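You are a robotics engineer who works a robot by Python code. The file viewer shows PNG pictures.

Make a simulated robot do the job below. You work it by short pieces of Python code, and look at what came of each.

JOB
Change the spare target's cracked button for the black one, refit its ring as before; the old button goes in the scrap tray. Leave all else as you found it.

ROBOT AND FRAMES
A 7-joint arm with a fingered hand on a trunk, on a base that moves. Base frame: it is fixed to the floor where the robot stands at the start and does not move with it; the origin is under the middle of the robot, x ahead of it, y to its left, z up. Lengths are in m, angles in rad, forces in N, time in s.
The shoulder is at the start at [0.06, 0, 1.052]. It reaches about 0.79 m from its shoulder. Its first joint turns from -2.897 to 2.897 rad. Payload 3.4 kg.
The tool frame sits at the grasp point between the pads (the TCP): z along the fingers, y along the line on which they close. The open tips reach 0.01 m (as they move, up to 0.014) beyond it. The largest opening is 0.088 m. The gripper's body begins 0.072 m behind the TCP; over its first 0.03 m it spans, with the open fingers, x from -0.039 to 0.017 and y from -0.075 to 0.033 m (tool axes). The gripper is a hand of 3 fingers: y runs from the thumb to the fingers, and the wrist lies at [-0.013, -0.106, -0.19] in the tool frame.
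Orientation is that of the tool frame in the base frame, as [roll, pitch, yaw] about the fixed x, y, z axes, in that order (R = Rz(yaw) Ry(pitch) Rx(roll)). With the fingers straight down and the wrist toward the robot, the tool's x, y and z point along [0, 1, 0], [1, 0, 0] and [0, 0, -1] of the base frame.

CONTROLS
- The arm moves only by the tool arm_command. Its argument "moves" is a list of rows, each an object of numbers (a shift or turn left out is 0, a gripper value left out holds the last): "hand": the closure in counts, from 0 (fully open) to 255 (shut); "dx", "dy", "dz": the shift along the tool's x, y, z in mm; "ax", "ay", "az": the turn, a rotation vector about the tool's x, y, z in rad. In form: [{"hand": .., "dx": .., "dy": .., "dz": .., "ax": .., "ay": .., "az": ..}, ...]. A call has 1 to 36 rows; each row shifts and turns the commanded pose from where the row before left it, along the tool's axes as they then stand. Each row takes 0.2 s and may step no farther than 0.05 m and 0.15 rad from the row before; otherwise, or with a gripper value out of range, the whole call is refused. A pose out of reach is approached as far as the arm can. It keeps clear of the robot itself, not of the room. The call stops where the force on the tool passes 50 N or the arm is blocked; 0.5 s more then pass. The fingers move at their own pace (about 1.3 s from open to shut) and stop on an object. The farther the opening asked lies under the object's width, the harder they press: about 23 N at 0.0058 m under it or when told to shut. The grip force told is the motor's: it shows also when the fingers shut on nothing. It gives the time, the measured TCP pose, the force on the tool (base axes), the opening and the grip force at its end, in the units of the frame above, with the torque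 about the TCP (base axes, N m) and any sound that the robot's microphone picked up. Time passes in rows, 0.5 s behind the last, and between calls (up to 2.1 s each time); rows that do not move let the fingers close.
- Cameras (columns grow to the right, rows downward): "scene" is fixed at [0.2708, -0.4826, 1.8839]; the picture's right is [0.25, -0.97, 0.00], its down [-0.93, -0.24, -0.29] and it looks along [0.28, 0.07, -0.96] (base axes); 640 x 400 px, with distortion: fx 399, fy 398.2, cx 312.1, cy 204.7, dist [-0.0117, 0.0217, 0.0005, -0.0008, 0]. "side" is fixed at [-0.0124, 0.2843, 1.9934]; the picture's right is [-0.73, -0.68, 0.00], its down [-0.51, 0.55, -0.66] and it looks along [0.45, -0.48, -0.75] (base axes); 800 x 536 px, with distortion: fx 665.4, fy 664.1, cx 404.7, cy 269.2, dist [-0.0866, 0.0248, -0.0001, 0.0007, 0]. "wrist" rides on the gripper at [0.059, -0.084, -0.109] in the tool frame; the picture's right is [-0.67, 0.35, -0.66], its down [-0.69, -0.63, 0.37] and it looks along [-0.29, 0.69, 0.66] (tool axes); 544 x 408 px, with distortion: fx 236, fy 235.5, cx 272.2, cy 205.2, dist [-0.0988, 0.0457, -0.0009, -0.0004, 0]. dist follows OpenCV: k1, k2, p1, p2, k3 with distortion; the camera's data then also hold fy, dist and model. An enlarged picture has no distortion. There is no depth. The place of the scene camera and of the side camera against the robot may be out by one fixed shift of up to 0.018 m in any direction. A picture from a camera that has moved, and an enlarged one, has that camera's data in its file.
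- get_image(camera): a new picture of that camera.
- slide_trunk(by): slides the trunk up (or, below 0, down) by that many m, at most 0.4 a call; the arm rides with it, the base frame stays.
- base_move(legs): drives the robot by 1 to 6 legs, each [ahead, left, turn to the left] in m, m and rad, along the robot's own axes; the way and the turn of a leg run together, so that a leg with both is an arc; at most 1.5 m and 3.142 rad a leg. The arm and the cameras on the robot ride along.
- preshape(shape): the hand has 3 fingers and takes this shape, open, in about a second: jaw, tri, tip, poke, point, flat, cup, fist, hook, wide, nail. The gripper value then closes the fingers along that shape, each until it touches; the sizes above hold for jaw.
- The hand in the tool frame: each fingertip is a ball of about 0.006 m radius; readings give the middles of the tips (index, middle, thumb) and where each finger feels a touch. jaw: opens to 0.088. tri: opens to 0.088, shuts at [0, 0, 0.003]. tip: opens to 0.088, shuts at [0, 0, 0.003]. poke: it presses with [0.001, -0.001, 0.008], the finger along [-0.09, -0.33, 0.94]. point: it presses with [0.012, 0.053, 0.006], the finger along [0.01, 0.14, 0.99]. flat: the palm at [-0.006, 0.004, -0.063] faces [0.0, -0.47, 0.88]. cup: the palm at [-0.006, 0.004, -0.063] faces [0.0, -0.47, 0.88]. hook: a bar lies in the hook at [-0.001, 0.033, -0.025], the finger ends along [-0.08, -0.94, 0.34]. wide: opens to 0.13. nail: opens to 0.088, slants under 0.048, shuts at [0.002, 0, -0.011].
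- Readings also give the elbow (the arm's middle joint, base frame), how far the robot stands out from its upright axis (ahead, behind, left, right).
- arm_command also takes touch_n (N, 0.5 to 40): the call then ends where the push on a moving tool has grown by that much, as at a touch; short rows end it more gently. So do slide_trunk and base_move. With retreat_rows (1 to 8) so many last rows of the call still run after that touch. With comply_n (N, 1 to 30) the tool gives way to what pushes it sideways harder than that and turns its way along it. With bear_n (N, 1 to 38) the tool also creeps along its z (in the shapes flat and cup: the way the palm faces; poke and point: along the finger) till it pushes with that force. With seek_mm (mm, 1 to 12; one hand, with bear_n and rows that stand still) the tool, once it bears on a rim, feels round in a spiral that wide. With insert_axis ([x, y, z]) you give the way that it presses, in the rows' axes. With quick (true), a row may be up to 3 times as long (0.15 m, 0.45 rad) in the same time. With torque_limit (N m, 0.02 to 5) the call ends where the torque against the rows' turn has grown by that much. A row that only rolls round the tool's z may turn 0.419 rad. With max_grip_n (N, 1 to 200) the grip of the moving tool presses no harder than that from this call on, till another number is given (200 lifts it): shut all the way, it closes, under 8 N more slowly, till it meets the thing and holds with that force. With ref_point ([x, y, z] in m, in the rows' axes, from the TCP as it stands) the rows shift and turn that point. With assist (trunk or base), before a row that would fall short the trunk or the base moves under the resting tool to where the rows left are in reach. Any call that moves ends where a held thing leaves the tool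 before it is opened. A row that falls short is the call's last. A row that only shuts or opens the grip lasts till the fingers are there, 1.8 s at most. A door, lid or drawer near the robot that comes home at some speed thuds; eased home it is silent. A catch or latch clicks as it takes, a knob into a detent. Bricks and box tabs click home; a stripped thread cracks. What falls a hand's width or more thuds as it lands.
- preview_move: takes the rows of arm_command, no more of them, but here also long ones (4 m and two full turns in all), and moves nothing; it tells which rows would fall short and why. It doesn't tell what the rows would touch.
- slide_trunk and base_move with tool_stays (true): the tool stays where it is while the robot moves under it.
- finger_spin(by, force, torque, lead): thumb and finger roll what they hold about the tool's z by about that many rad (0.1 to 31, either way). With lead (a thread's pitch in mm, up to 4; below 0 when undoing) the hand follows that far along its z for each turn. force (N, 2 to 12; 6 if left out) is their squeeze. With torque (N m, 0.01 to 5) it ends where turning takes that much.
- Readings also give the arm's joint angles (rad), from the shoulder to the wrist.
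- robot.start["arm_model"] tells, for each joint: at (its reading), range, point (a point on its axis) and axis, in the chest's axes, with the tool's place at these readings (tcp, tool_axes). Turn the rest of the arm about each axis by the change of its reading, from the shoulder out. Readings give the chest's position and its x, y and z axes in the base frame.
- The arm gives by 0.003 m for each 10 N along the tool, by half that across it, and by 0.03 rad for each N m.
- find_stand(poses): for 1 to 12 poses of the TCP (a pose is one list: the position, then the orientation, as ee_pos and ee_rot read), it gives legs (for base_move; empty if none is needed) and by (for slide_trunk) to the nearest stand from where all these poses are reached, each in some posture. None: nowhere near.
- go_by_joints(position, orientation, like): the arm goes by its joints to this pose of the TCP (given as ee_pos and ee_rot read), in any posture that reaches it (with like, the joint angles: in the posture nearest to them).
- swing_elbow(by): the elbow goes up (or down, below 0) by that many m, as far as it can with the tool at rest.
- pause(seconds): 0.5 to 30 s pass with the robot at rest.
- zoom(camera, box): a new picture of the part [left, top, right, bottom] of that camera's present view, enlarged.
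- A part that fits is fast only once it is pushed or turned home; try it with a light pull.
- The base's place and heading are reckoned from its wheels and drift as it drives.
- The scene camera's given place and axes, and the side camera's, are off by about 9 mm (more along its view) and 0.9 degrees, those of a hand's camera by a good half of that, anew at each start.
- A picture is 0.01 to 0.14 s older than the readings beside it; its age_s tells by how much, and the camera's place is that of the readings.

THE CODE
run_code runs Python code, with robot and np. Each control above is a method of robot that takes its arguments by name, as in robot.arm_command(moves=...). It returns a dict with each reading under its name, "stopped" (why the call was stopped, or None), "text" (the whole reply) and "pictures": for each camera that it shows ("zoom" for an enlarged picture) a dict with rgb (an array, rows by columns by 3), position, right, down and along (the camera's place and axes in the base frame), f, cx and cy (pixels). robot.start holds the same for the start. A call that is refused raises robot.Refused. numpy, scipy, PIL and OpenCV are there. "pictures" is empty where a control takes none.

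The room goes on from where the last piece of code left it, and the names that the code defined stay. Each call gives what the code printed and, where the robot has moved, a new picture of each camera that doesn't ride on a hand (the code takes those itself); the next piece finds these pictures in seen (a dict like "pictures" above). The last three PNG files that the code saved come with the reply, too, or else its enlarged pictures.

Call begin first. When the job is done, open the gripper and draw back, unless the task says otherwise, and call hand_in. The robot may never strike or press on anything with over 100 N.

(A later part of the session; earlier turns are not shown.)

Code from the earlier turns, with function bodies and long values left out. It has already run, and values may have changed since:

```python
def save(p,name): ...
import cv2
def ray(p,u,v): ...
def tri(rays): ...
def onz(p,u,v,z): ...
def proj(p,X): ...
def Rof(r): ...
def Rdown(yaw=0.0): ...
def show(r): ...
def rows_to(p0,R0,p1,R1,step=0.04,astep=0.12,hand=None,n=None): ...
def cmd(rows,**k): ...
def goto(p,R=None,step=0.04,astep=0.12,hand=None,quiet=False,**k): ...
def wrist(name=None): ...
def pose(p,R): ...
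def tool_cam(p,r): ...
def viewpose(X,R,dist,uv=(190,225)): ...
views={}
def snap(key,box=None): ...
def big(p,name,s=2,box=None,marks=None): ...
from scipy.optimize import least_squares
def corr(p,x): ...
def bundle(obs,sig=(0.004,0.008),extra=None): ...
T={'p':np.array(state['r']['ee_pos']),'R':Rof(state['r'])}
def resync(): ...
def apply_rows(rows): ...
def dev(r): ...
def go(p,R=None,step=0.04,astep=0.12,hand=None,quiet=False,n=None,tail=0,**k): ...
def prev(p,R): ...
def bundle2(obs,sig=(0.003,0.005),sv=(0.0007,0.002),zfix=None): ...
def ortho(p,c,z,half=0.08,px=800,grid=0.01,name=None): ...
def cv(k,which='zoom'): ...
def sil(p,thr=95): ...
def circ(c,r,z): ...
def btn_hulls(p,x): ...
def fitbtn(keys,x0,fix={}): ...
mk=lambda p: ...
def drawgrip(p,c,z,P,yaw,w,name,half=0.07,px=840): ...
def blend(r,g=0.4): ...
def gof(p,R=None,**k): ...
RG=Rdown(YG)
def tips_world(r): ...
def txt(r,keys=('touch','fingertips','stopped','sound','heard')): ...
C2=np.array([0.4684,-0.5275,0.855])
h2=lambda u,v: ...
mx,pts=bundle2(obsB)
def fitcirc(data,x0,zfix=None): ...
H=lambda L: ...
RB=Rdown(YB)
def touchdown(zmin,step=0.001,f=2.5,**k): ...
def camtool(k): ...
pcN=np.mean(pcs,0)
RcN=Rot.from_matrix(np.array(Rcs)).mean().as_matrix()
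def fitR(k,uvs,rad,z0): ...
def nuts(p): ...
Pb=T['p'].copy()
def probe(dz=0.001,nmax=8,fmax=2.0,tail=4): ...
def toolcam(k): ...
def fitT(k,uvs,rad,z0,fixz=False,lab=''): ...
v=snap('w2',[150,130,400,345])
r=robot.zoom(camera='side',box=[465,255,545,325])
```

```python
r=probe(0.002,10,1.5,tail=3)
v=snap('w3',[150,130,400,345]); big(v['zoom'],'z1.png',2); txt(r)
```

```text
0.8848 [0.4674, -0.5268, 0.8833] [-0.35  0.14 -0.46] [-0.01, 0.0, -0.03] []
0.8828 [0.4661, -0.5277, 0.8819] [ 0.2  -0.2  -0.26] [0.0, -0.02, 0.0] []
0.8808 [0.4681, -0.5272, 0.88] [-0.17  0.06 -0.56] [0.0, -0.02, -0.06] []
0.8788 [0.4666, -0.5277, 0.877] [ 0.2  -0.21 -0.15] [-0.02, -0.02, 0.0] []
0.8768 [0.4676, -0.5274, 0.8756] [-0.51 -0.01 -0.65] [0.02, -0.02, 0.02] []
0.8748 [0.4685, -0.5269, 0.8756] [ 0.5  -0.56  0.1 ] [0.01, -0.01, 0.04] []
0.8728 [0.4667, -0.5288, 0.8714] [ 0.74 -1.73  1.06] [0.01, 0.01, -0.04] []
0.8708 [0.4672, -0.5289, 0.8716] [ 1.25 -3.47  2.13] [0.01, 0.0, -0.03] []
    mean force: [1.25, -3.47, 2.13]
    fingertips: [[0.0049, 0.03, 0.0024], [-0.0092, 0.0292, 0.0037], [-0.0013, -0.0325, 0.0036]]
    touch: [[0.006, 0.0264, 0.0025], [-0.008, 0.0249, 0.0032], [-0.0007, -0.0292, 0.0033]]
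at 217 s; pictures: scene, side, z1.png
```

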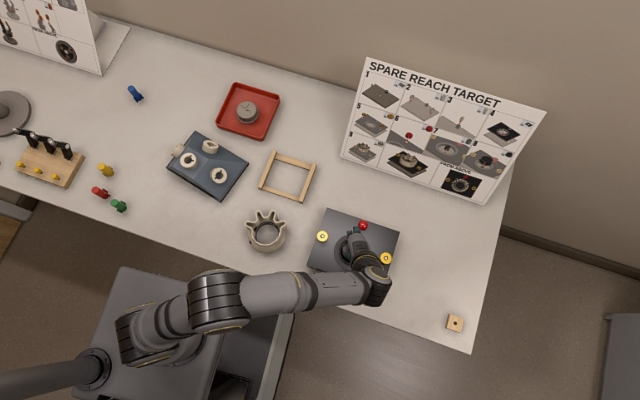

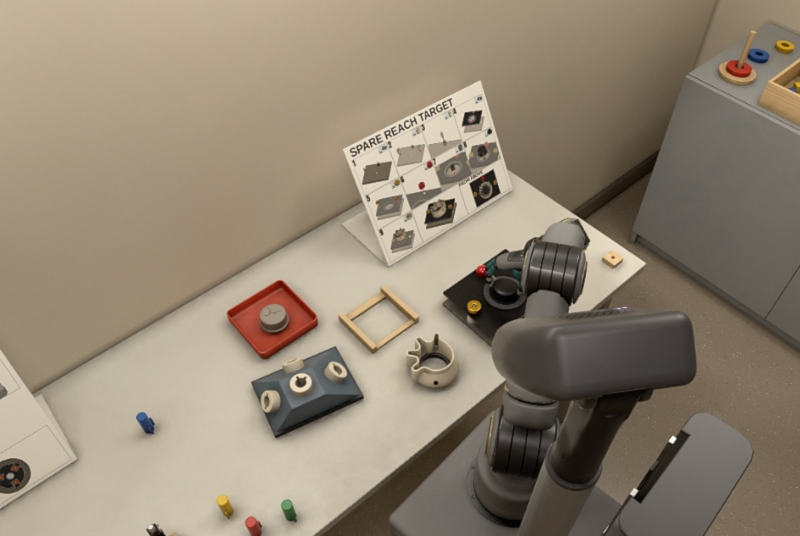

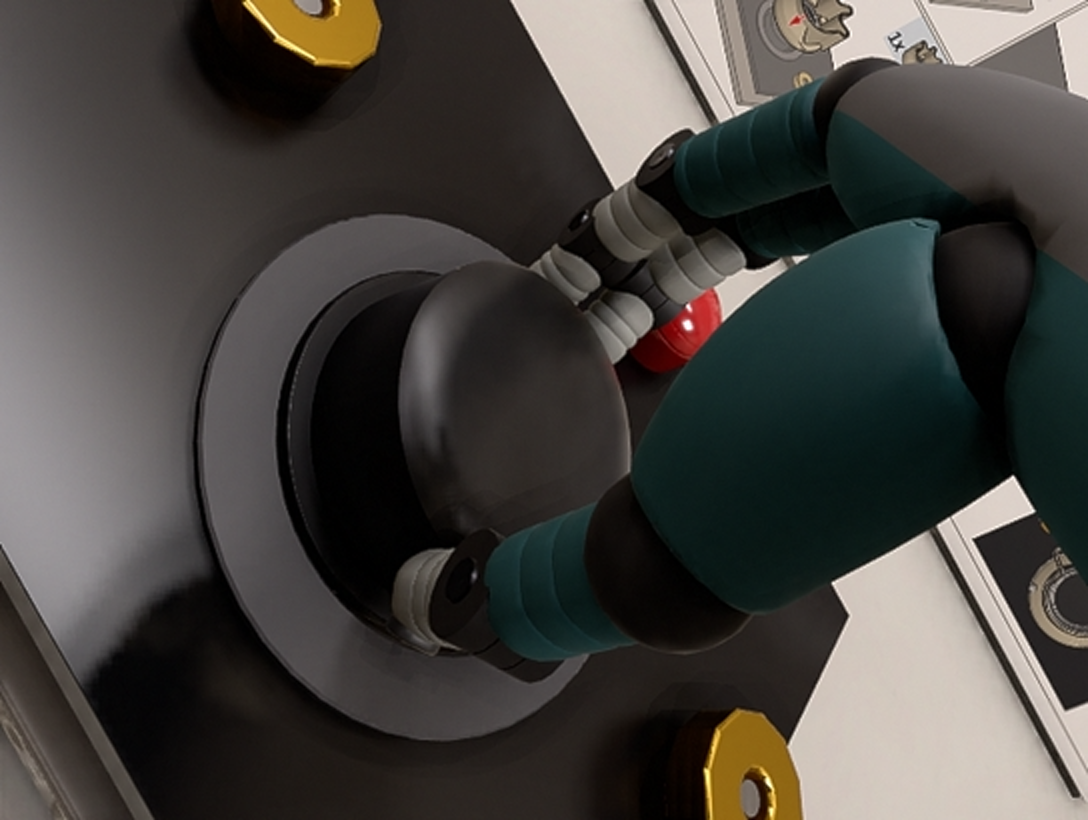

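```python
r=go(T['p']+RB@np.array([-0.001,0,-0.016]),step=0.002,tail=3); txt(r)
v=snap('w4',[150,130,400,345]); big(v['zoom'],'z1.png',2);
r=robot.zoom(camera='side',box=[465,255,545,325]); save(r['pictures']['zoom'],'z3.png')
print(nuts(robot.zoom(camera='scene',box=[295,200,410,300])['pictures']['zoom']))
```

```text
pos [ 0.4663 -0.5271  0.8868] rot [-3.141 -0.001  1.871] F [0.6, -0.4, -0.7] T [-0.02, -0.03, 0.0] w 0.0504 ff 8.1 stop None
   dev [-0.6  2.   0. ] [0.    0.001 0.   ]
    mean force: [0.06, 0.0, -0.51]
    fingertips: [[0.005, 0.0294, 0.0034], [-0.0094, 0.029, 0.0034], [-0.0002, -0.0337, 0.0031]]
    touch: [[0.004, 0.0264, 0.0037], [-0.0077, 0.0243, 0.0026], [0.0012, -0.0286, 0.0038]]
[(array([199.8, 143.1]), 1255), (array([451.9, 229.9]), 1309)]
at 220 s; pictures: scene, side, z1.png, z3.png
```

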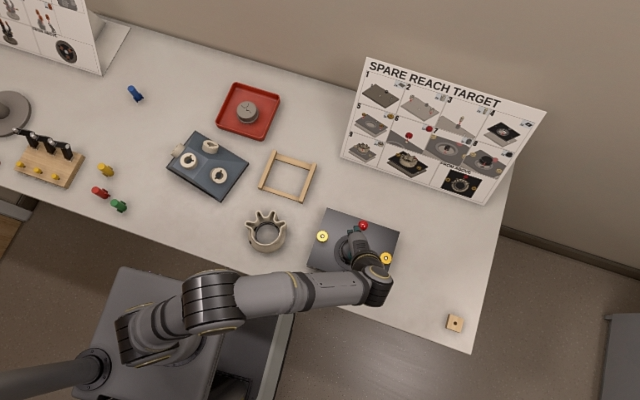

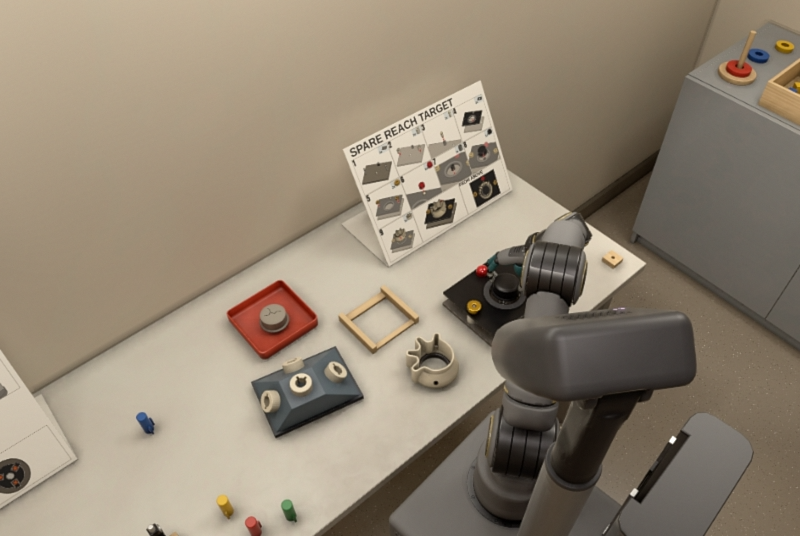

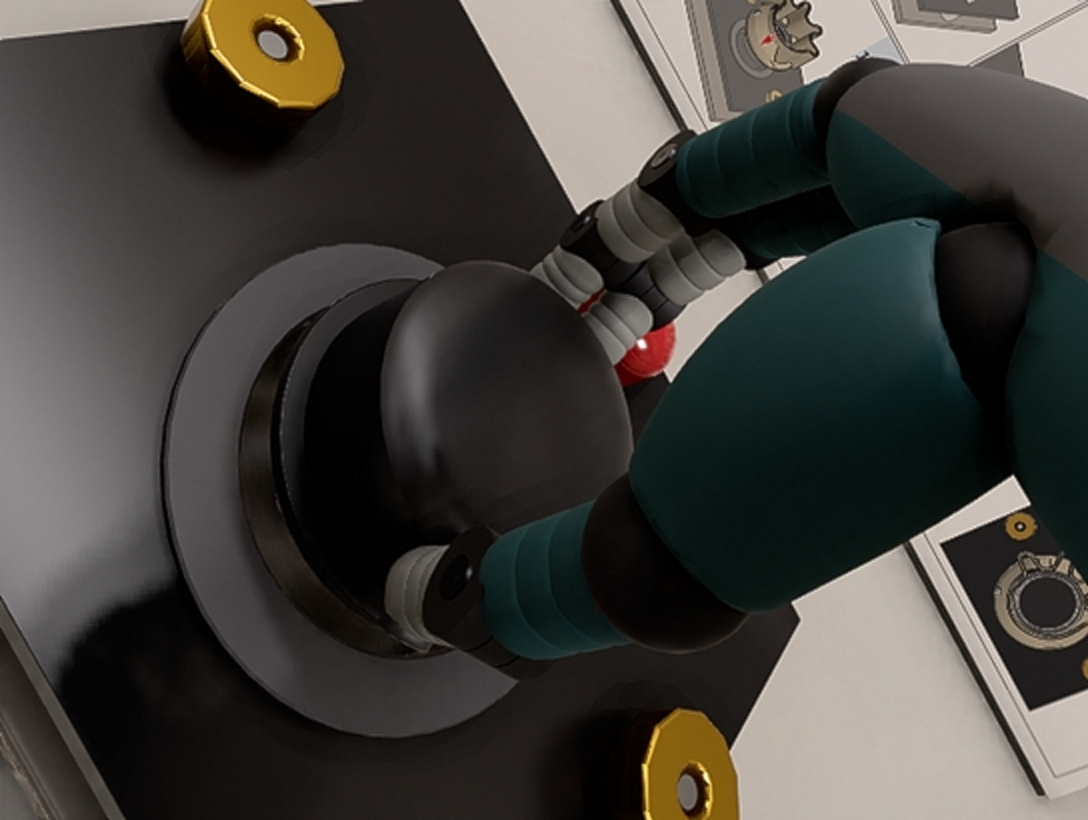

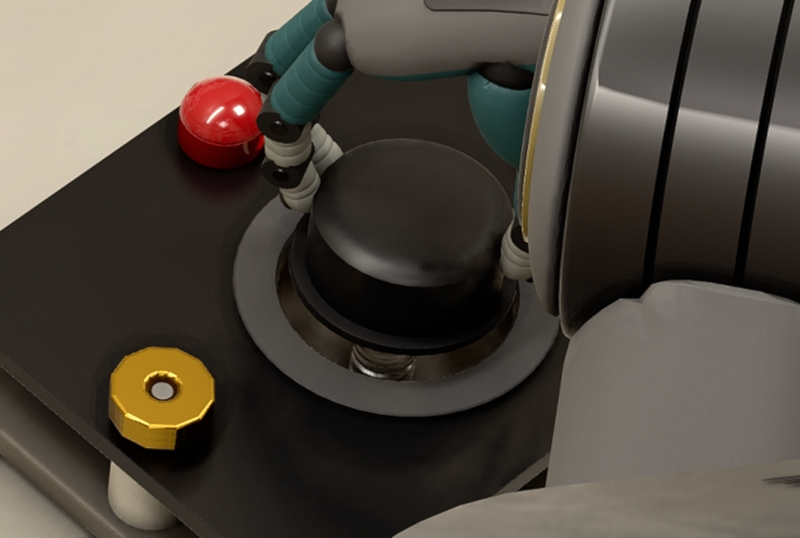

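```python
def gam(p,g=0.5):
    q=dict(p); q['rgb']=(255*(p['rgb']/255.)**g).astype(np.uint8); return q
v=snap('w5',[178,180,314,340]); print(v['zoom']['rgb'].shape,v['zoom']['f'])
big(gam(v['zoom']),'z1.png',2);
Bs=robot.zoom(camera='side',box=[465,255,545,325])['pictures']['zoom']; big(gam(Bs),'z2.png',2,box=[200,100,600,440]);
```

```text
(410, 544, 3) 580.8
at 220 s; pictures: z1.png, z2.png
```

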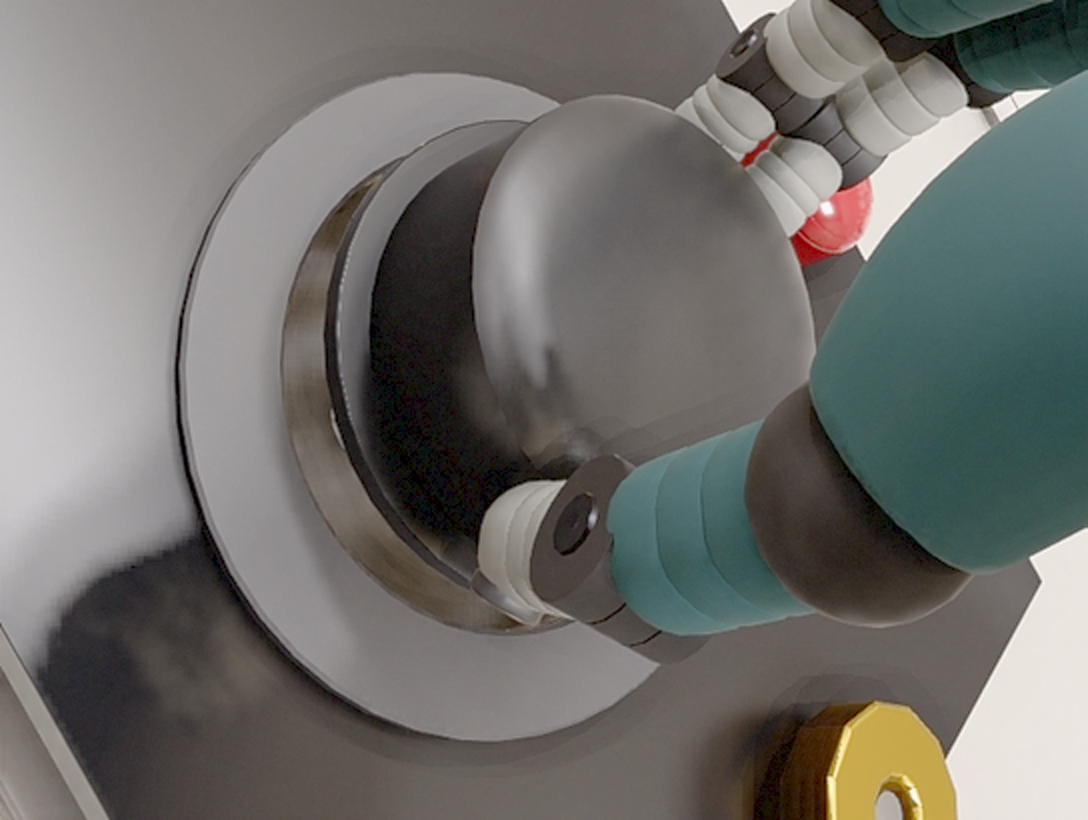

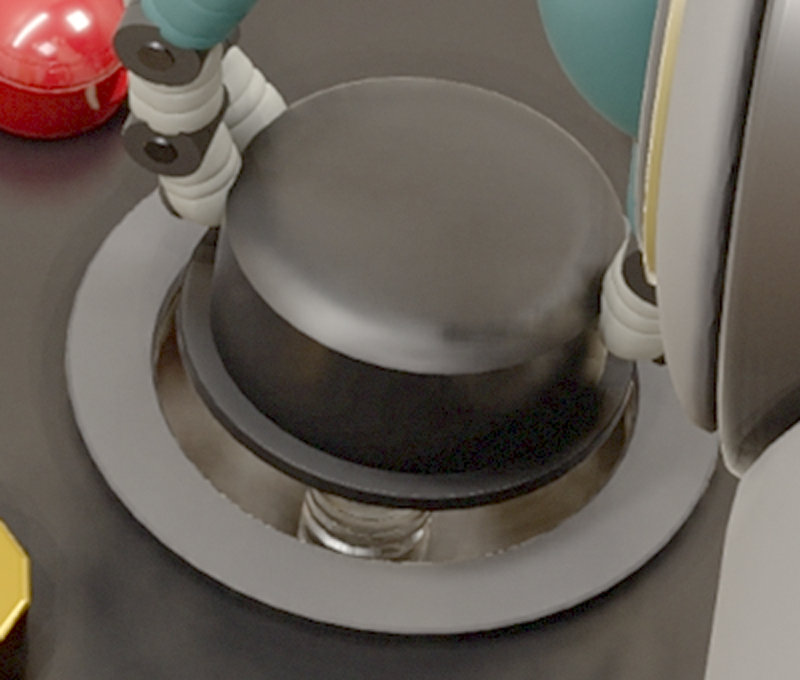

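```python
E=dict(co=H([(185,370),(205,255),(260,155),(430,72),(540,96),(215,530),(290,655),(400,728),(490,742),(600,712),(655,668)]),
ho=H([(281,365),(296,275),(335,207),(385,165),(298,465),(345,548),(420,613),(500,634),(560,625)]),
ft=H([(337,335),(352,240),(400,165),(460,126),(510,120),(352,430),(395,510),(455,567)]),
fb=H([(326,350),(340,430),(385,515),(450,582)]),
bj=H([(370,320),(385,245),(430,183),(500,140)]),
tp=H([(473,270),(490,185),(545,113),(610,95),(680,112),(750,175),(800,265),(815,350),(485,355),(520,445)]))
def circres(q,uvs,c,n,rad):
    out=[]
    for uv in uvs:
        o,d=ray(q,*uv); P=o+d*((c-o)@n)/(d@n); out.append((np.linalg.norm(P-c)-rad)*1000)
    return out
q=toolcam('w5')
def nrm(a,b): n=np.array([a,b,1.]); return n/np.linalg.norm(n)
def resC(x): return np.array(circres(q,E['co'],x[:3],nrm(*x[3:5]),0.048)+circres(q,E['ho'],x[:3],nrm(*x[3:5]),x[5])+list(x[3:5]/0.01*0.15))
s=least_squares(resC,[0,0,0.035,0,0,0.035],x_scale=0.001); print('collar',s.x*1000,np.sqrt(np.mean(s.fun**2)))
for L in [0.021,0.023,0.025]:
    def resB(x):
        n=nrm(*x[3:5]); c=x[:3]
        return np.array(circres(q,E['tp'],c,n,0.0289)+circres(q,E['ft'],c+n*L,n,x[5])+circres(q,E['fb'],c+n*(L+x[6]),n,x[5])+circres(q,E['bj'],c+n*L,n,0.0289))
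    s=least_squares(resB,[0,0,0,0,0,0.0335,0.002],x_scale=0.001); print(L,'btn',s.x*1000,np.sqrt(np.mean(s.fun**2)).round(3),'flange bottom centre',(s.x[:3]+nrm(*s.x[3:5])*(L+s.x[6]))*1000)
```

```text
collar [ -1.2295   0.1923  33.485   23.0055 -10.002   35.5677] 0.1984164178812868
0.021 btn [ 0.4895 -1.948  -4.5545 53.2336 -8.5922 32.9381  3.0492] 0.284 flange bottom centre [ 1.7679 -2.1543 19.4598]
0.023 btn [-0.4644  0.0182 -2.3146 50.0297 17.0703 33.1199  3.0037] 0.312 flange bottom centre [ 0.8347  0.4615 23.6529]
0.025 btn [-1.3459  1.8116 -0.2702 44.4094 41.3558 33.354   2.8936] 0.485 flange bottom centre [-0.1095  2.963  27.5722]
at 220 s; pictures: none, as the robot has not moved
```

```python
def edgefit(k,x0,rad=0.048,n0=(0.023,-0.01),a0=-110,a1=110,span=7,sign=1):
    # fit the collar's outer top edge automatically, in the tool frame
    q=toolcam(k); g=cv2.GaussianBlur((q['rgb']/255.).mean(2).astype(np.float32)**0.5,(0,0),0.7)
    n=nrm(*n0); e1=np.cross([0,1,0],n); e1/=np.linalg.norm(e1); e2=np.cross(n,e1)
    x=np.array(x0,float)
    for it in range(3):
        uvs=[]
        for a in np.radians(np.arange(a0,a1,4)):
            d=np.cos(a)*e1+np.sin(a)*e2
            ts=np.linspace(-1,1,41)*(0.003 if it==0 else 0.0012)
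            P=proj(q,x+np.outer(rad+ts,d)).astype(np.float32)
            if P.min()<2 or P[:,0].max()>541 or P[:,1].max()>407: continue
            val=cv2.remap(g,P[:,0][None],P[:,1][None],cv2.INTER_LINEAR)[0]
            gr=-sign*np.gradient(val); i=np.argmax(gr)
            if 0<i<40: uvs.append(P[i])
        s=least_squares(lambda y:np.array(circres(q,uvs,y,n,rad)),x,x_scale=0.001,loss='cauchy',f_scale=0.2); x=s.x
    print(k,'collar',(x*1000).round(2),'med',np.median(np.abs(s.fun)).round(2),len(uvs)); return x
AR=dict(a0=-125,a1=60)
x5=edgefit('w5',[-0.0012,0.0002,0.0335],**AR)
r=go(T['p']+RB@np.array([-0.002,0,-0.006]),n=3,quiet=True)
r=go(T['p']+RB@np.array([0,0,0.009]),n=5,tail=2)
v=snap('w6',[178,180,314,340]); big(gam(v['zoom']),'z1.png',2);
x6=edgefit('w6',[0.0008,0.0002,0.0305],**AR)
```

```text
w5 collar [-1.1   0.28 34.32] med 0.07 47
pos [ 0.4681 -0.5307  0.883 ] rot [-3.141 -0.001  1.871] F [-0.5, 0.6, -0.4] T [-0.01, -0.01, 0.01] w 0.0511 ff 8.0 stop None
   dev [ 0.6  0.3 -0.8] [0.    0.001 0.   ]
w6 collar [ 1.21 -0.23 30.95] med 0.1 47
at 222 s; pictures: scene, side, z1.png
```

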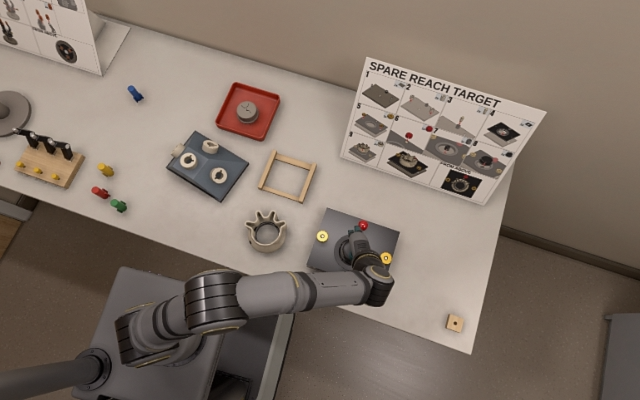

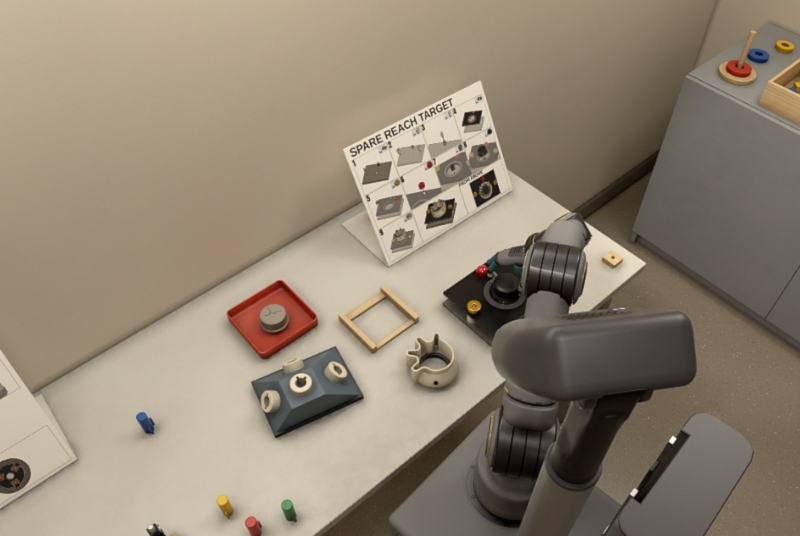

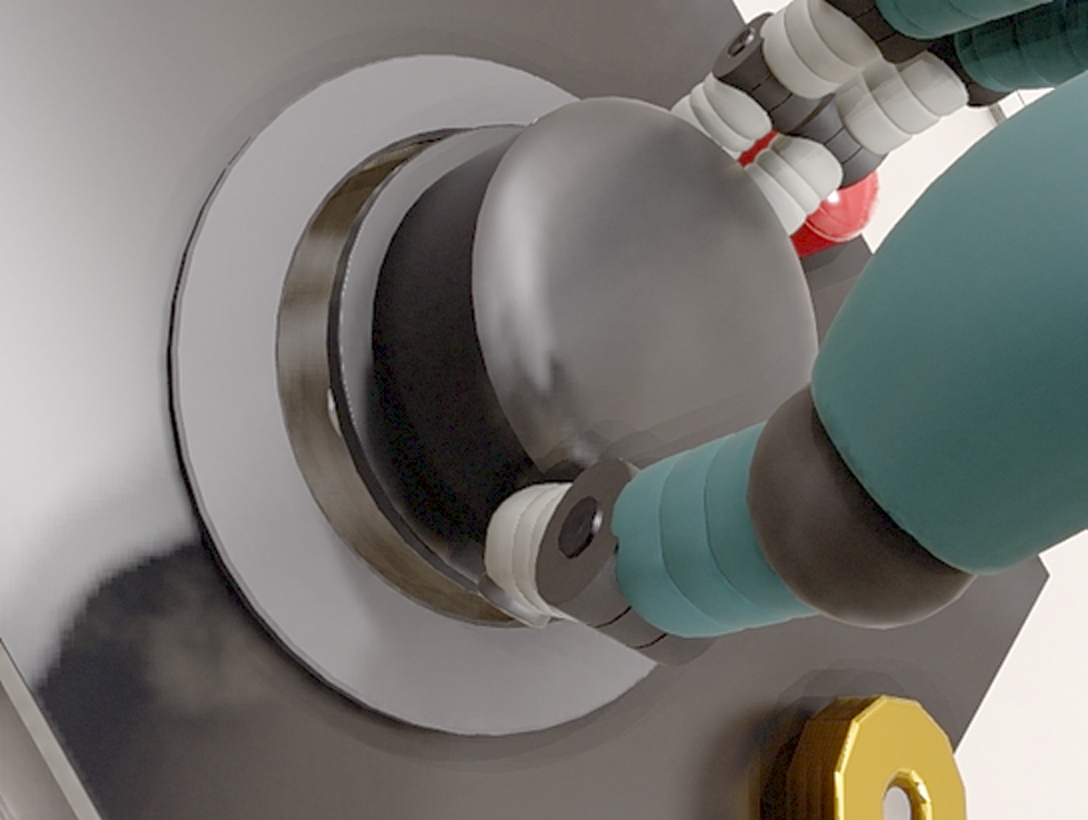

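```python
r=go(T['p']+RB@np.array([0.0005,-0.0003,0.002]),n=1,quiet=True)
r=probe(0.002,7,1.2,tail=3)
v=snap('w7',[178,180,314,340]); big(gam(v['zoom']),'z1.png',2); txt(r)
x7=edgefit('w7',[0.0005,0.0,T['p'][2]-0.8528],**AR)
```

```text
0.8798 [0.4684, -0.5297, 0.8793] [ 0.08 -0.26 -0.48] [-0.04, 0.01, 0.01] []
0.8778 [0.4678, -0.5298, 0.8775] [-0.22  0.08 -0.31] [0.01, -0.04, 0.01] []
0.8758 [0.4678, -0.5295, 0.8756] [ 0.06 -0.03 -0.21] [0.06, 0.01, 0.01] []
0.8738 [0.467, -0.5307, 0.8736] [ 0.19 -0.3  -0.37] [0.02, 0.02, 0.02] []
0.8718 [0.4681, -0.5305, 0.8714] [ 0.4   0.11 -0.42] [-0.01, -0.01, 0.01] []
0.8698 [0.4682, -0.5299, 0.869] [-0.11  0.24 -0.18] [0.02, -0.02, 0.01] []
0.8678 [0.4688, -0.529, 0.8668] [ 0.19 -0.05 -0.24] [0.02, -0.03, 0.01] []
    mean force: [0.19, -0.05, -0.24]
    fingertips: [[0.0054, 0.0299, 0.0034], [-0.0094, 0.029, 0.0034], [-0.0005, -0.0327, 0.0033]]
    touch: [[0.0041, 0.0257, 0.0038], [-0.0072, 0.0245, 0.0027], [0.0018, -0.0292, 0.0026]]
w7 collar [ 0.51 -0.05 14.62] med 0.09 47
at 229 s; pictures: scene, side, z1.png
```

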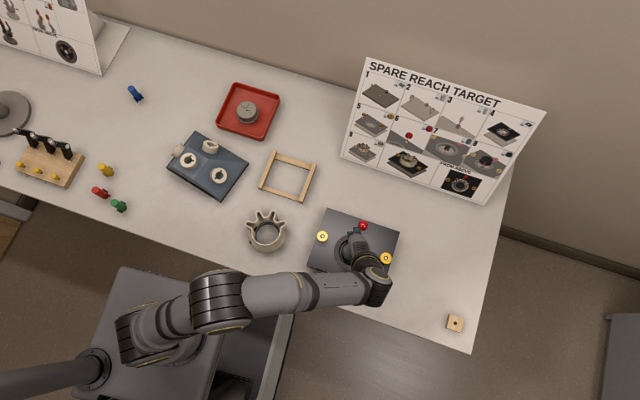

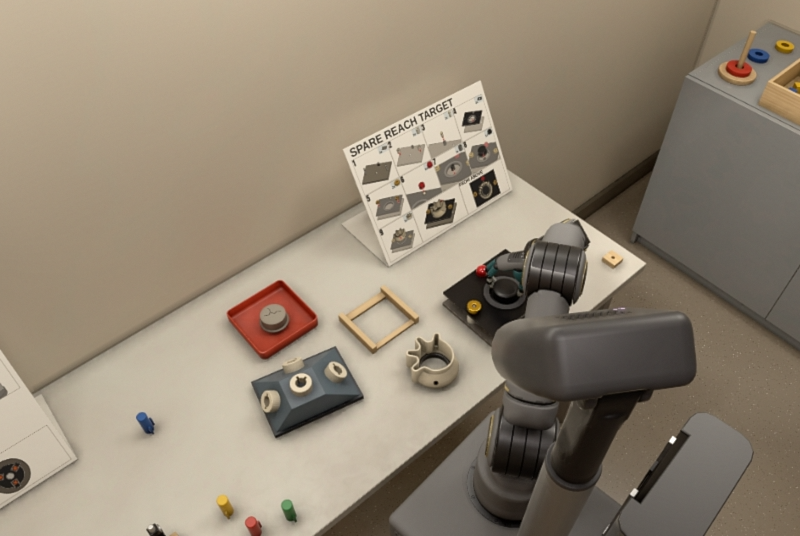

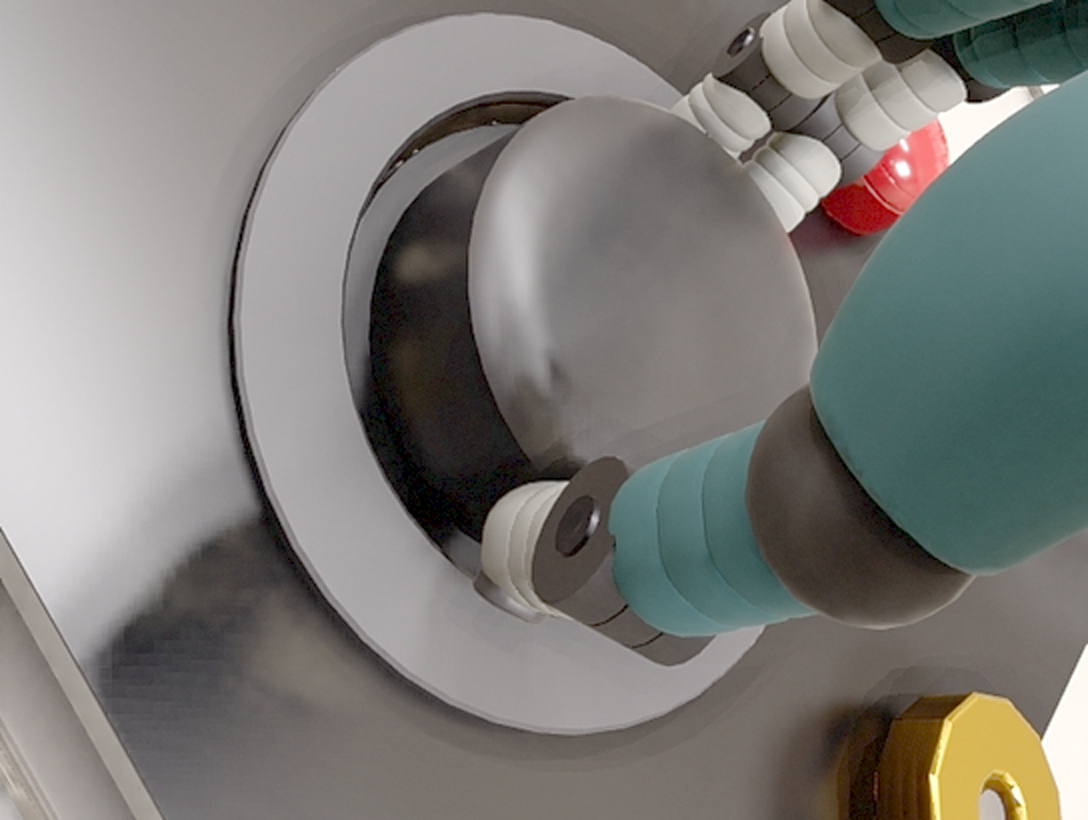

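```python
r=go(T['p']+RB@np.array([0.0004,0,0.001]),n=1,quiet=True)
r=probe(0.001,5,1.0,tail=5); txt(r)
v=snap('w8',[150,130,400,345])
im=(0.5*v['zoom']['rgb']+0.5*views['s6']['zoom']['rgb']).astype(np.uint8)
big(gam(dict(rgb=im),0.7),'z1.png',2);
```

```text
0.8658 [0.467, -0.5308, 0.8651] [ 0.08  0.2  -0.4 ] [0.01, 0.01, 0.0] []
0.8648 [0.4688, -0.5306, 0.8653] [-0.06 -0.01 -0.26] [0.01, -0.02, 0.01] []
0.8638 [0.4684, -0.5308, 0.8649] [ 0.12 -0.09 -0.5 ] [0.04, 0.01, 0.0] []
0.8628 [0.4673, -0.5293, 0.8626] [ 0.13 -0.06 -0.55] [0.0, 0.02, 0.01] []
0.8618 [0.4672, -0.5295, 0.8609] [ 0.09 -0.27 -0.48] [-0.01, 0.02, 0.0] []
    mean force: [0.09, -0.27, -0.48]
    fingertips: [[0.0064, 0.0294, 0.0042], [-0.0097, 0.0289, 0.0029], [-0.001, -0.0326, 0.0023]]
    touch: [[0.0056, 0.0256, 0.0037], [-0.0093, 0.0251, 0.0028], [-0.0004, -0.0292, 0.0015]]
at 237 s; pictures: scene, side, z1.png
```

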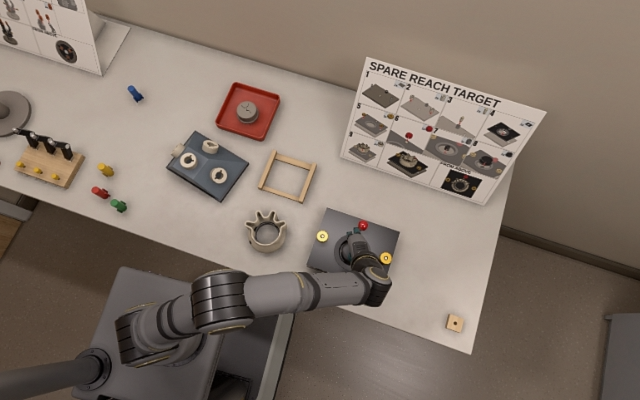

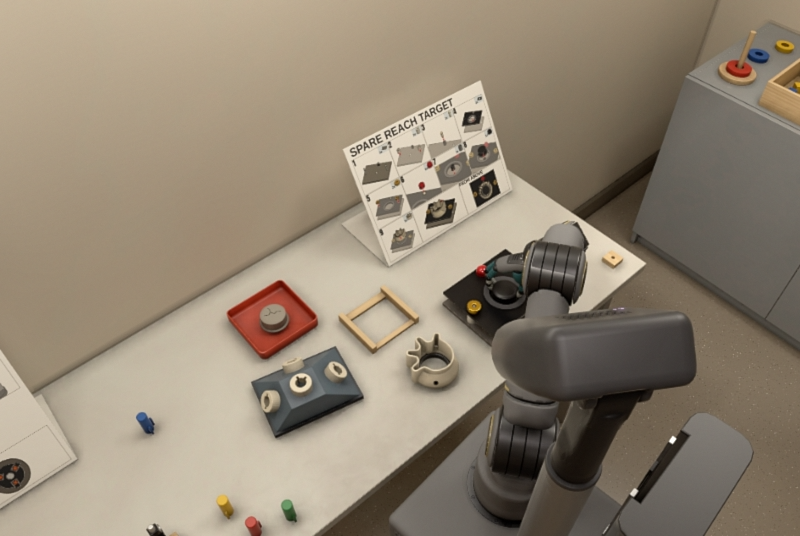

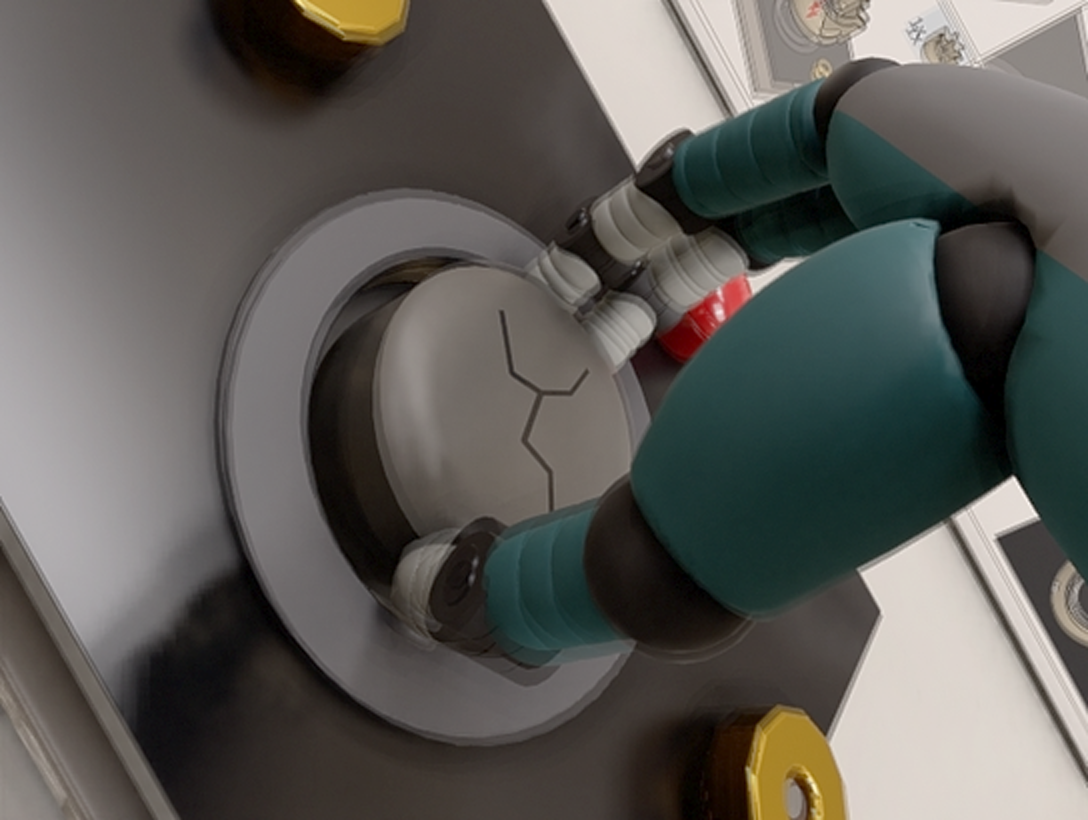

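```python
v=snap('w9',[178,180,314,340]); edgefit('w9',[0.0005,0.0,0.010],**AR); 
xs6=edgefit('s6',[-0.001,0.0,0.010],**AR)
r=go(T['p']+RB@np.array([0.0015,0,0.0]),n=2,tail=4); txt(r)
v=snap('w10',[178,180,314,340]); edgefit('w10',[-0.0005,0.0,0.010],**AR); 
r=probe(0.0007,3,0.3,tail=6); txt(r)
v=snap('w11',[150,130,400,345]); edgefit('w11',[-0.0005,0.0,0.009],**AR); 
im=(0.5*v['zoom']['rgb']+0.5*views['s6']['zoom']['rgb']).astype(np.uint8)
big(gam(dict(rgb=im),0.7),'z1.png',2);
```

```text
w9 collar [ 0.42 -0.72  8.63] med 0.08 39
s6 collar [-1.63 -0.98  9.04] med 0.11 47
pos [ 0.468  -0.5285  0.8616] rot [-3.141 -0.001  1.871] F [0.4, 0.0, -1.6] T [-0.05, -0.01, 0.02] w 0.0442 ff 7.8 stop None
   dev [ 1.5  0.3 -0.2] [0.    0.001 0.   ]
    mean force: [-0.18, 0.07, -0.3]
    fingertips: [[0.0045, 0.0266, 0.0041], [-0.0089, 0.0275, 0.002], [0.0003, -0.0309, 0.0019]]
    touch: [[0.0049, 0.0263, 0.0042], [-0.0091, 0.0239, 0.0029], [-0.0005, -0.0291, 0.0017]]
w10 collar [-1.17 -0.19  8.19] med 0.08 41
0.8611 [0.468, -0.5285, 0.8615] [ 0.31  0.19 -0.27] [0.01, 0.01, -0.01] []
0.8604 [0.4682, -0.5283, 0.8603] [ 0.02 -0.22  1.05] [0.03, -0.03, 0.02] []
    mean force: [0.02, -0.22, 1.05]
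    fingertips: [[0.0045, 0.0266, 0.0041], [-0.0089, 0.0275, 0.002], [0.0003, -0.0309, 0.0019]]
    touch: [[0.0052, 0.0259, 0.0043], [-0.0091, 0.0242, 0.0023], [-0.0003, -0.0285, 0.0019]]
w11 collar [-1.01 -0.28  7.83] med 0.09 47
at 241 s; pictures: scene, side, z1.png
```

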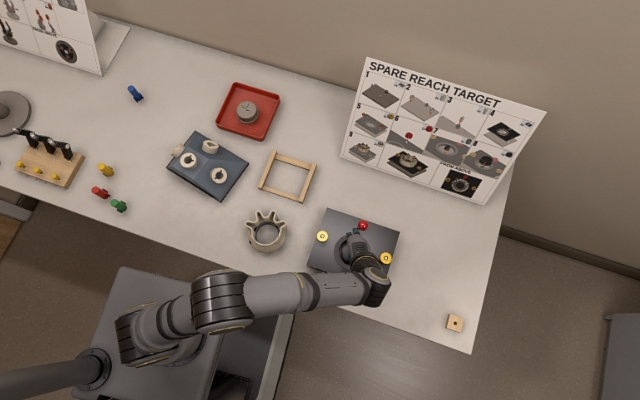

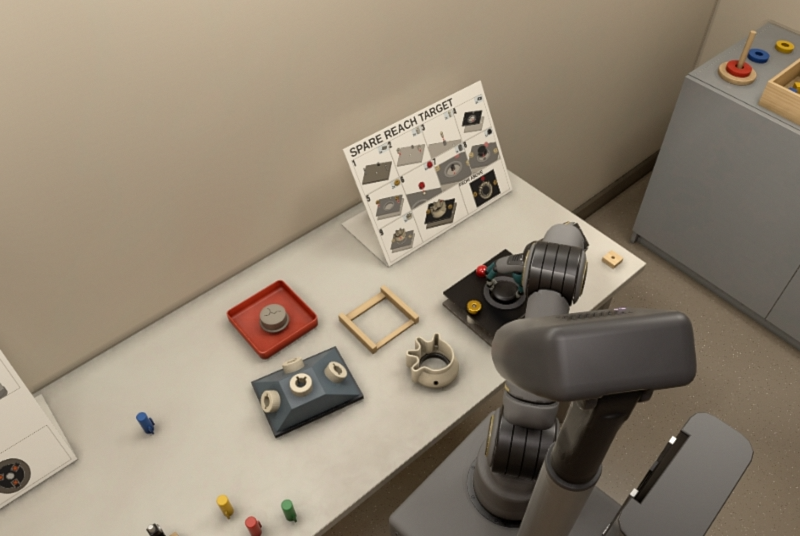

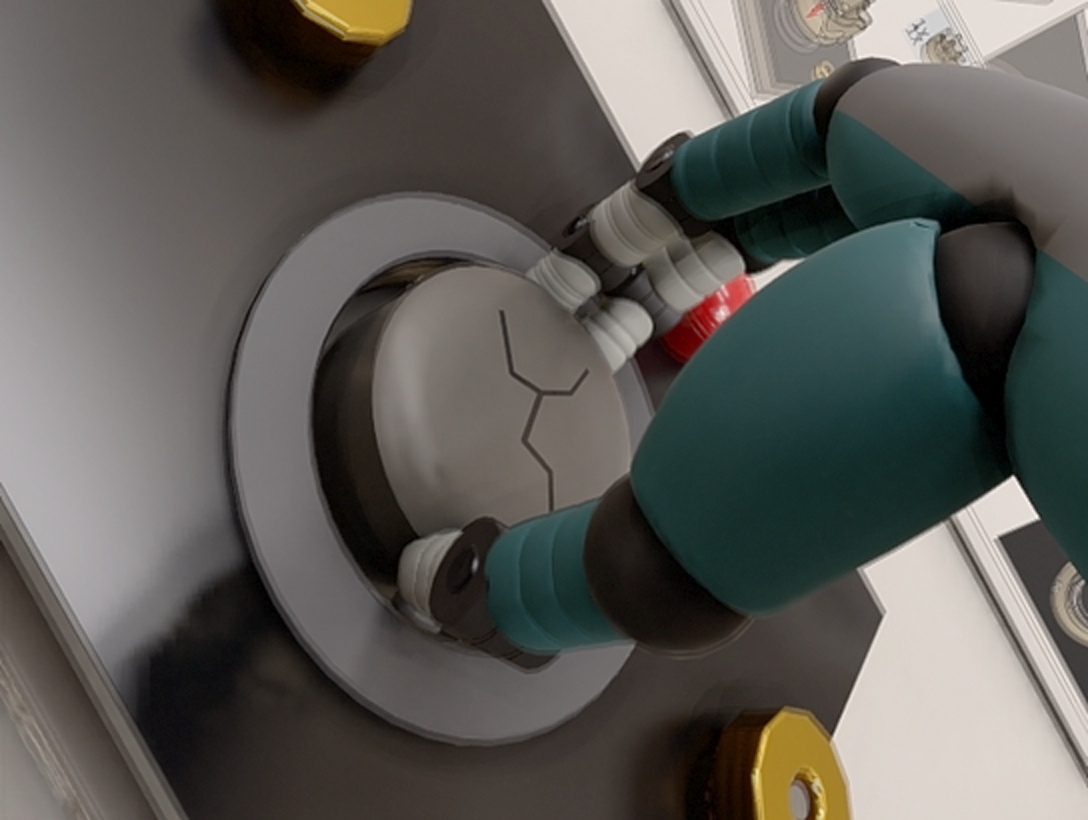

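```python
r=go(T['p']+[0,0,0.0012],n=1,tail=3)
r=cmd([dict(hand=75)]*3); show(r); txt(r)
r=go(T['p']+[0,0,0.002],n=1,tail=1)
r=cmd([dict(hand=50)]*2); show(r); txt(r)
r=go([T['p'][0],T['p'][1],0.885],step=0.004); txt(r)
v=snap('x1',[150,130,400,345]); big(gam(v['zoom'],0.7),'z1.png',2)
im=(0.5*v['zoom']['rgb']+0.5*views['s1']['zoom']['rgb']).astype(np.uint8)
big(gam(dict(rgb=im),0.7),'z2.png',2);
```

```text
pos [ 0.4682 -0.5283  0.8612] rot [-3.141 -0.001  1.871] F [0.7, 0.5, 0.3] T [0.02, -0.02, -0.03] w 0.0437 ff 7.9 stop None
   dev [ 1.7  0.5 -0.4] [0.    0.001 0.   ]
pos [ 0.4681 -0.5282  0.8617] rot [ 3.14  -0.001  1.871] F [0.2, -0.2, 0.5] T [-0.01, -0.03, 0.01] w 0.0627 ff 0.0 stop None
    mean force: [0.16, 0.27, 0.58]
    fingertips: [[0.0042, 0.0372, 0.0045], [-0.0104, 0.0365, 0.0032], [0.0004, -0.0378, 0.0008]]
pos [ 0.4665 -0.5282  0.8647] rot [-3.141 -0.001  1.871] F [-1.1, -0.8, 0.5] T [0.01, 0.01, 0.0] w 0.0627 ff 0.0 stop None
   dev [-0.   0.6  1.1] [0.    0.001 0.   ]
pos [ 0.4666 -0.5282  0.8647] rot [-3.141 -0.001  1.871] F [0.8, 0.8, -0.2] T [0.02, -0.01, -0.01] w 0.0709 ff 0.2 stop None
    mean force: [0.11, -0.04, -0.02]
    fingertips: [[0.0048, 0.0418, 0.0037], [-0.0101, 0.0402, 0.0031], [0.0001, -0.0414, 0.0016]]
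pos [ 0.4679 -0.529   0.8826] rot [-3.141 -0.001  1.871] F [0.4, 0.2, -1.0] T [0.03, -0.02, -0.01] w 0.0709 ff 0.0 stop None
   dev [ 1.4 -0.2 -2.4] [0.    0.001 0.   ]
    fingertips: [[0.0048, 0.0418, 0.0037], [-0.0101, 0.0402, 0.0031], [0.0001, -0.0414, 0.0016]]
at 246 s; pictures: scene, side, z1.png, z2.png
```

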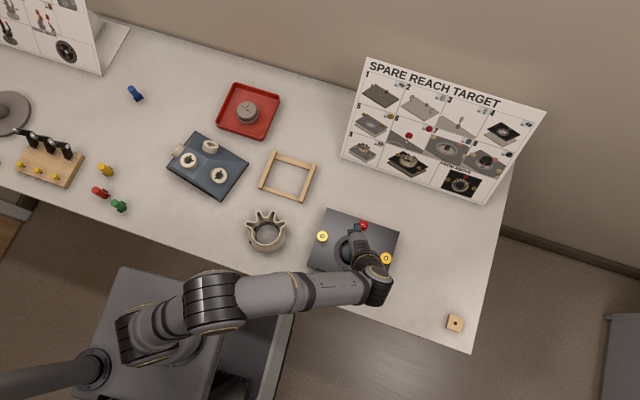

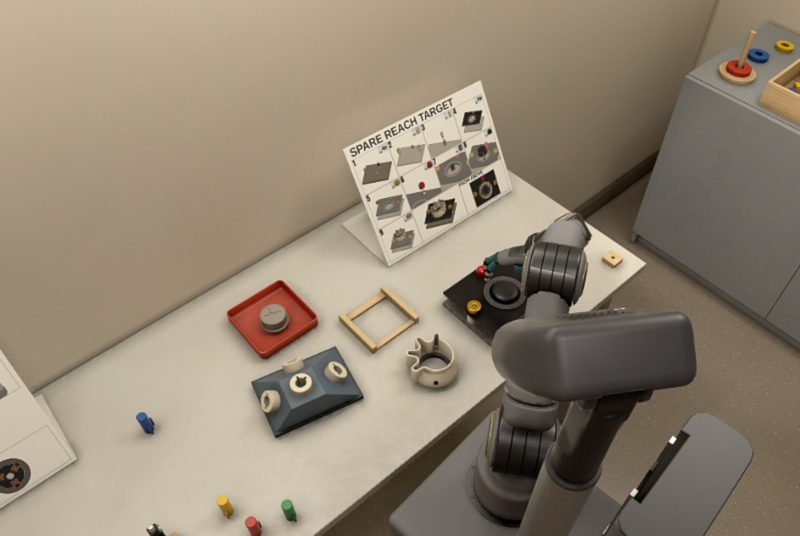

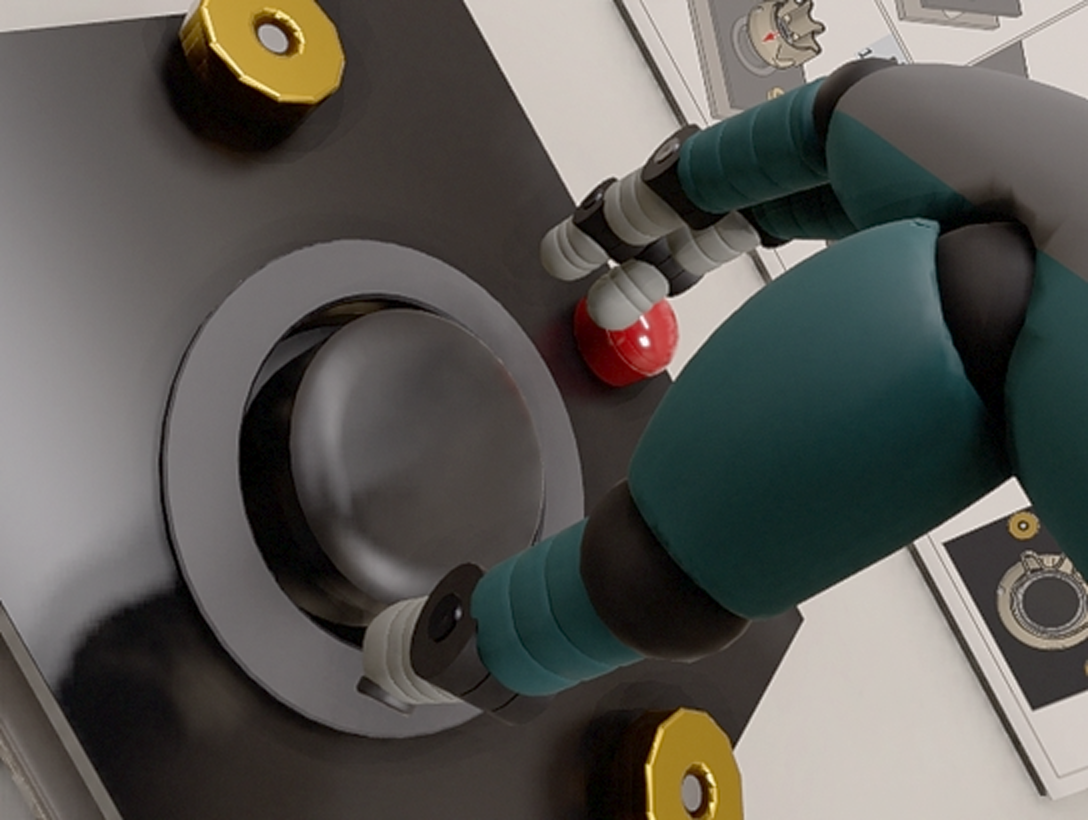

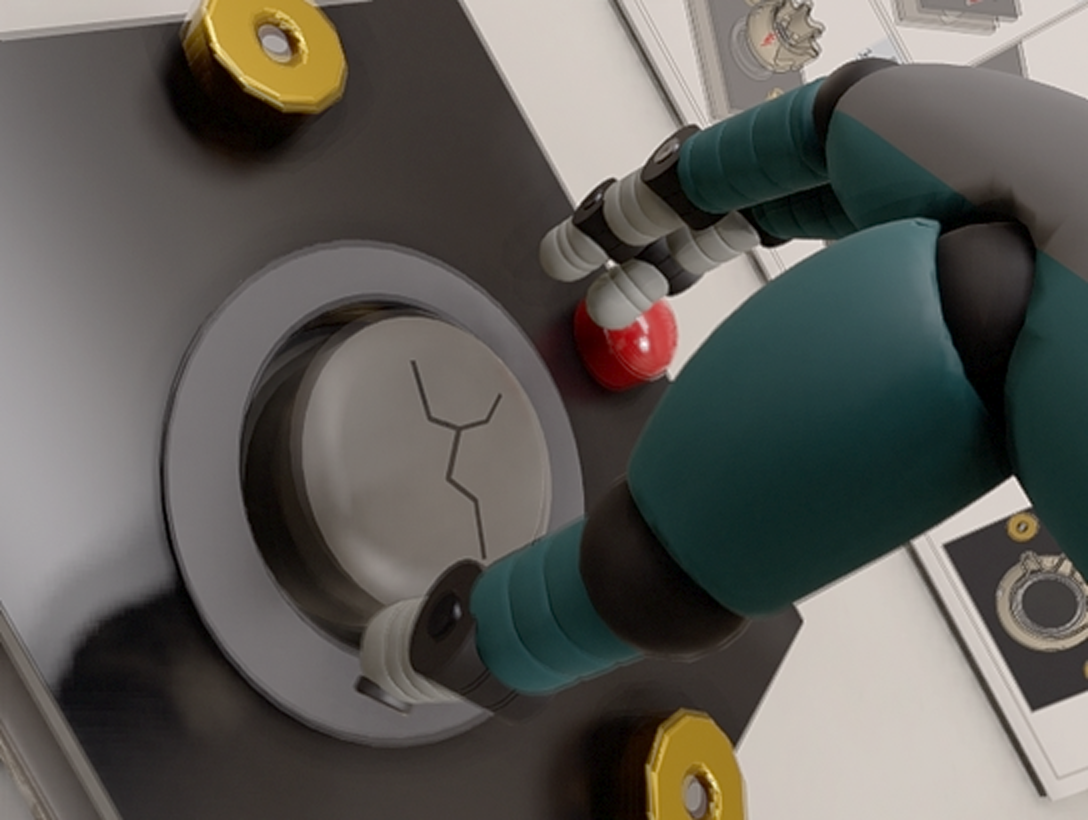

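```python
r=gof([0.46,-0.53,0.97],RB,step=0.03,hand=0)
A4=robot.zoom(camera='scene',box=[295,200,410,300])['pictures']['zoom']
P=viewpose(C2,Rdown(-0.6),0.25,(180,235)); print(prev(P,Rdown(-0.6)))
r=gof([0.45,-0.52,1.0],Rdown(-0.6)); print(r['joint angles'])
r=gof([0.45,-0.50,1.0],Rdown(-1.3)); print(r['joint angles'])
P=viewpose(C2,RG,0.22,(190,235)); print(P,prev(P,RG))
r=gof([0.465,-0.50,0.99],RG); print(r['joint angles'])
r=gof(P,RG); print(r['joint angles'])
v=snap('x2',[90,150,310,315]); big(gam(v['zoom'],0.6),'z1.png',2);
```

```text
pos [ 0.4608 -0.53    0.9702] rot [-3.141  0.001  1.871] F [0.0, 0.8, -0.8] T [0.02, 0.02, 0.04] w 0.0868 ff 0.1 stop None
   dev [ 0.8 -0.   0.2] [-0.001  0.     0.   ]
every row is in reach
pos [ 0.4517 -0.5195  0.9995] rot [ 3.137 -0.006  0.971] F [0.3, 0.5, 0.5] T [0.01, -0.01, -0.01] w 0.0868 ff 0.0 stop None
   dev [ 1.7  0.5 -0.5] [ 0.002 -0.007  0.   ]
[0.759, 0.105, -0.297, 1.969, 0.592, 0.552, -0.869]
pos [ 0.4492 -0.4993  0.9996] rot [-3.138 -0.002  0.271] F [-0.3, 0.4, 0.2] T [0.02, 0.03, 0.0] w 0.0868 ff 0.1 stop None
   dev [-0.8  0.7 -0.4] [ 0.004 -0.001  0.   ]
[0.49, 0.023, -0.302, 2.059, -0.571, 0.557, 0.922]
[ 0.4518 -0.495   0.9381] every row is in reach
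pos [ 0.4656 -0.5     0.9887] rot [ 3.138  0.003 -0.517] F [0.3, -0.5, -1.1] T [-0.01, 0.02, -0.01] w 0.0868 ff 0.0 stop None
   dev [ 0.6  0.  -1.3] [-0.002  0.004  0.002]
[0.363, 0.316, -0.295, 1.742, -0.63, 1.103, 1.742]
pos [ 0.4502 -0.4944  0.9376] rot [-3.14  -0.001 -0.521] F [0.3, 0.3, 0.0] T [-0.01, -0.02, -0.04] w 0.0868 ff 0.0 stop None
   dev [-1.6  0.6 -0.5] [ 0.001 -0.002 -0.002]
[0.354, 0.351, -0.312, 1.88, -0.67, 0.956, 1.852]
at 254 s; pictures: scene, side, z1.png
```

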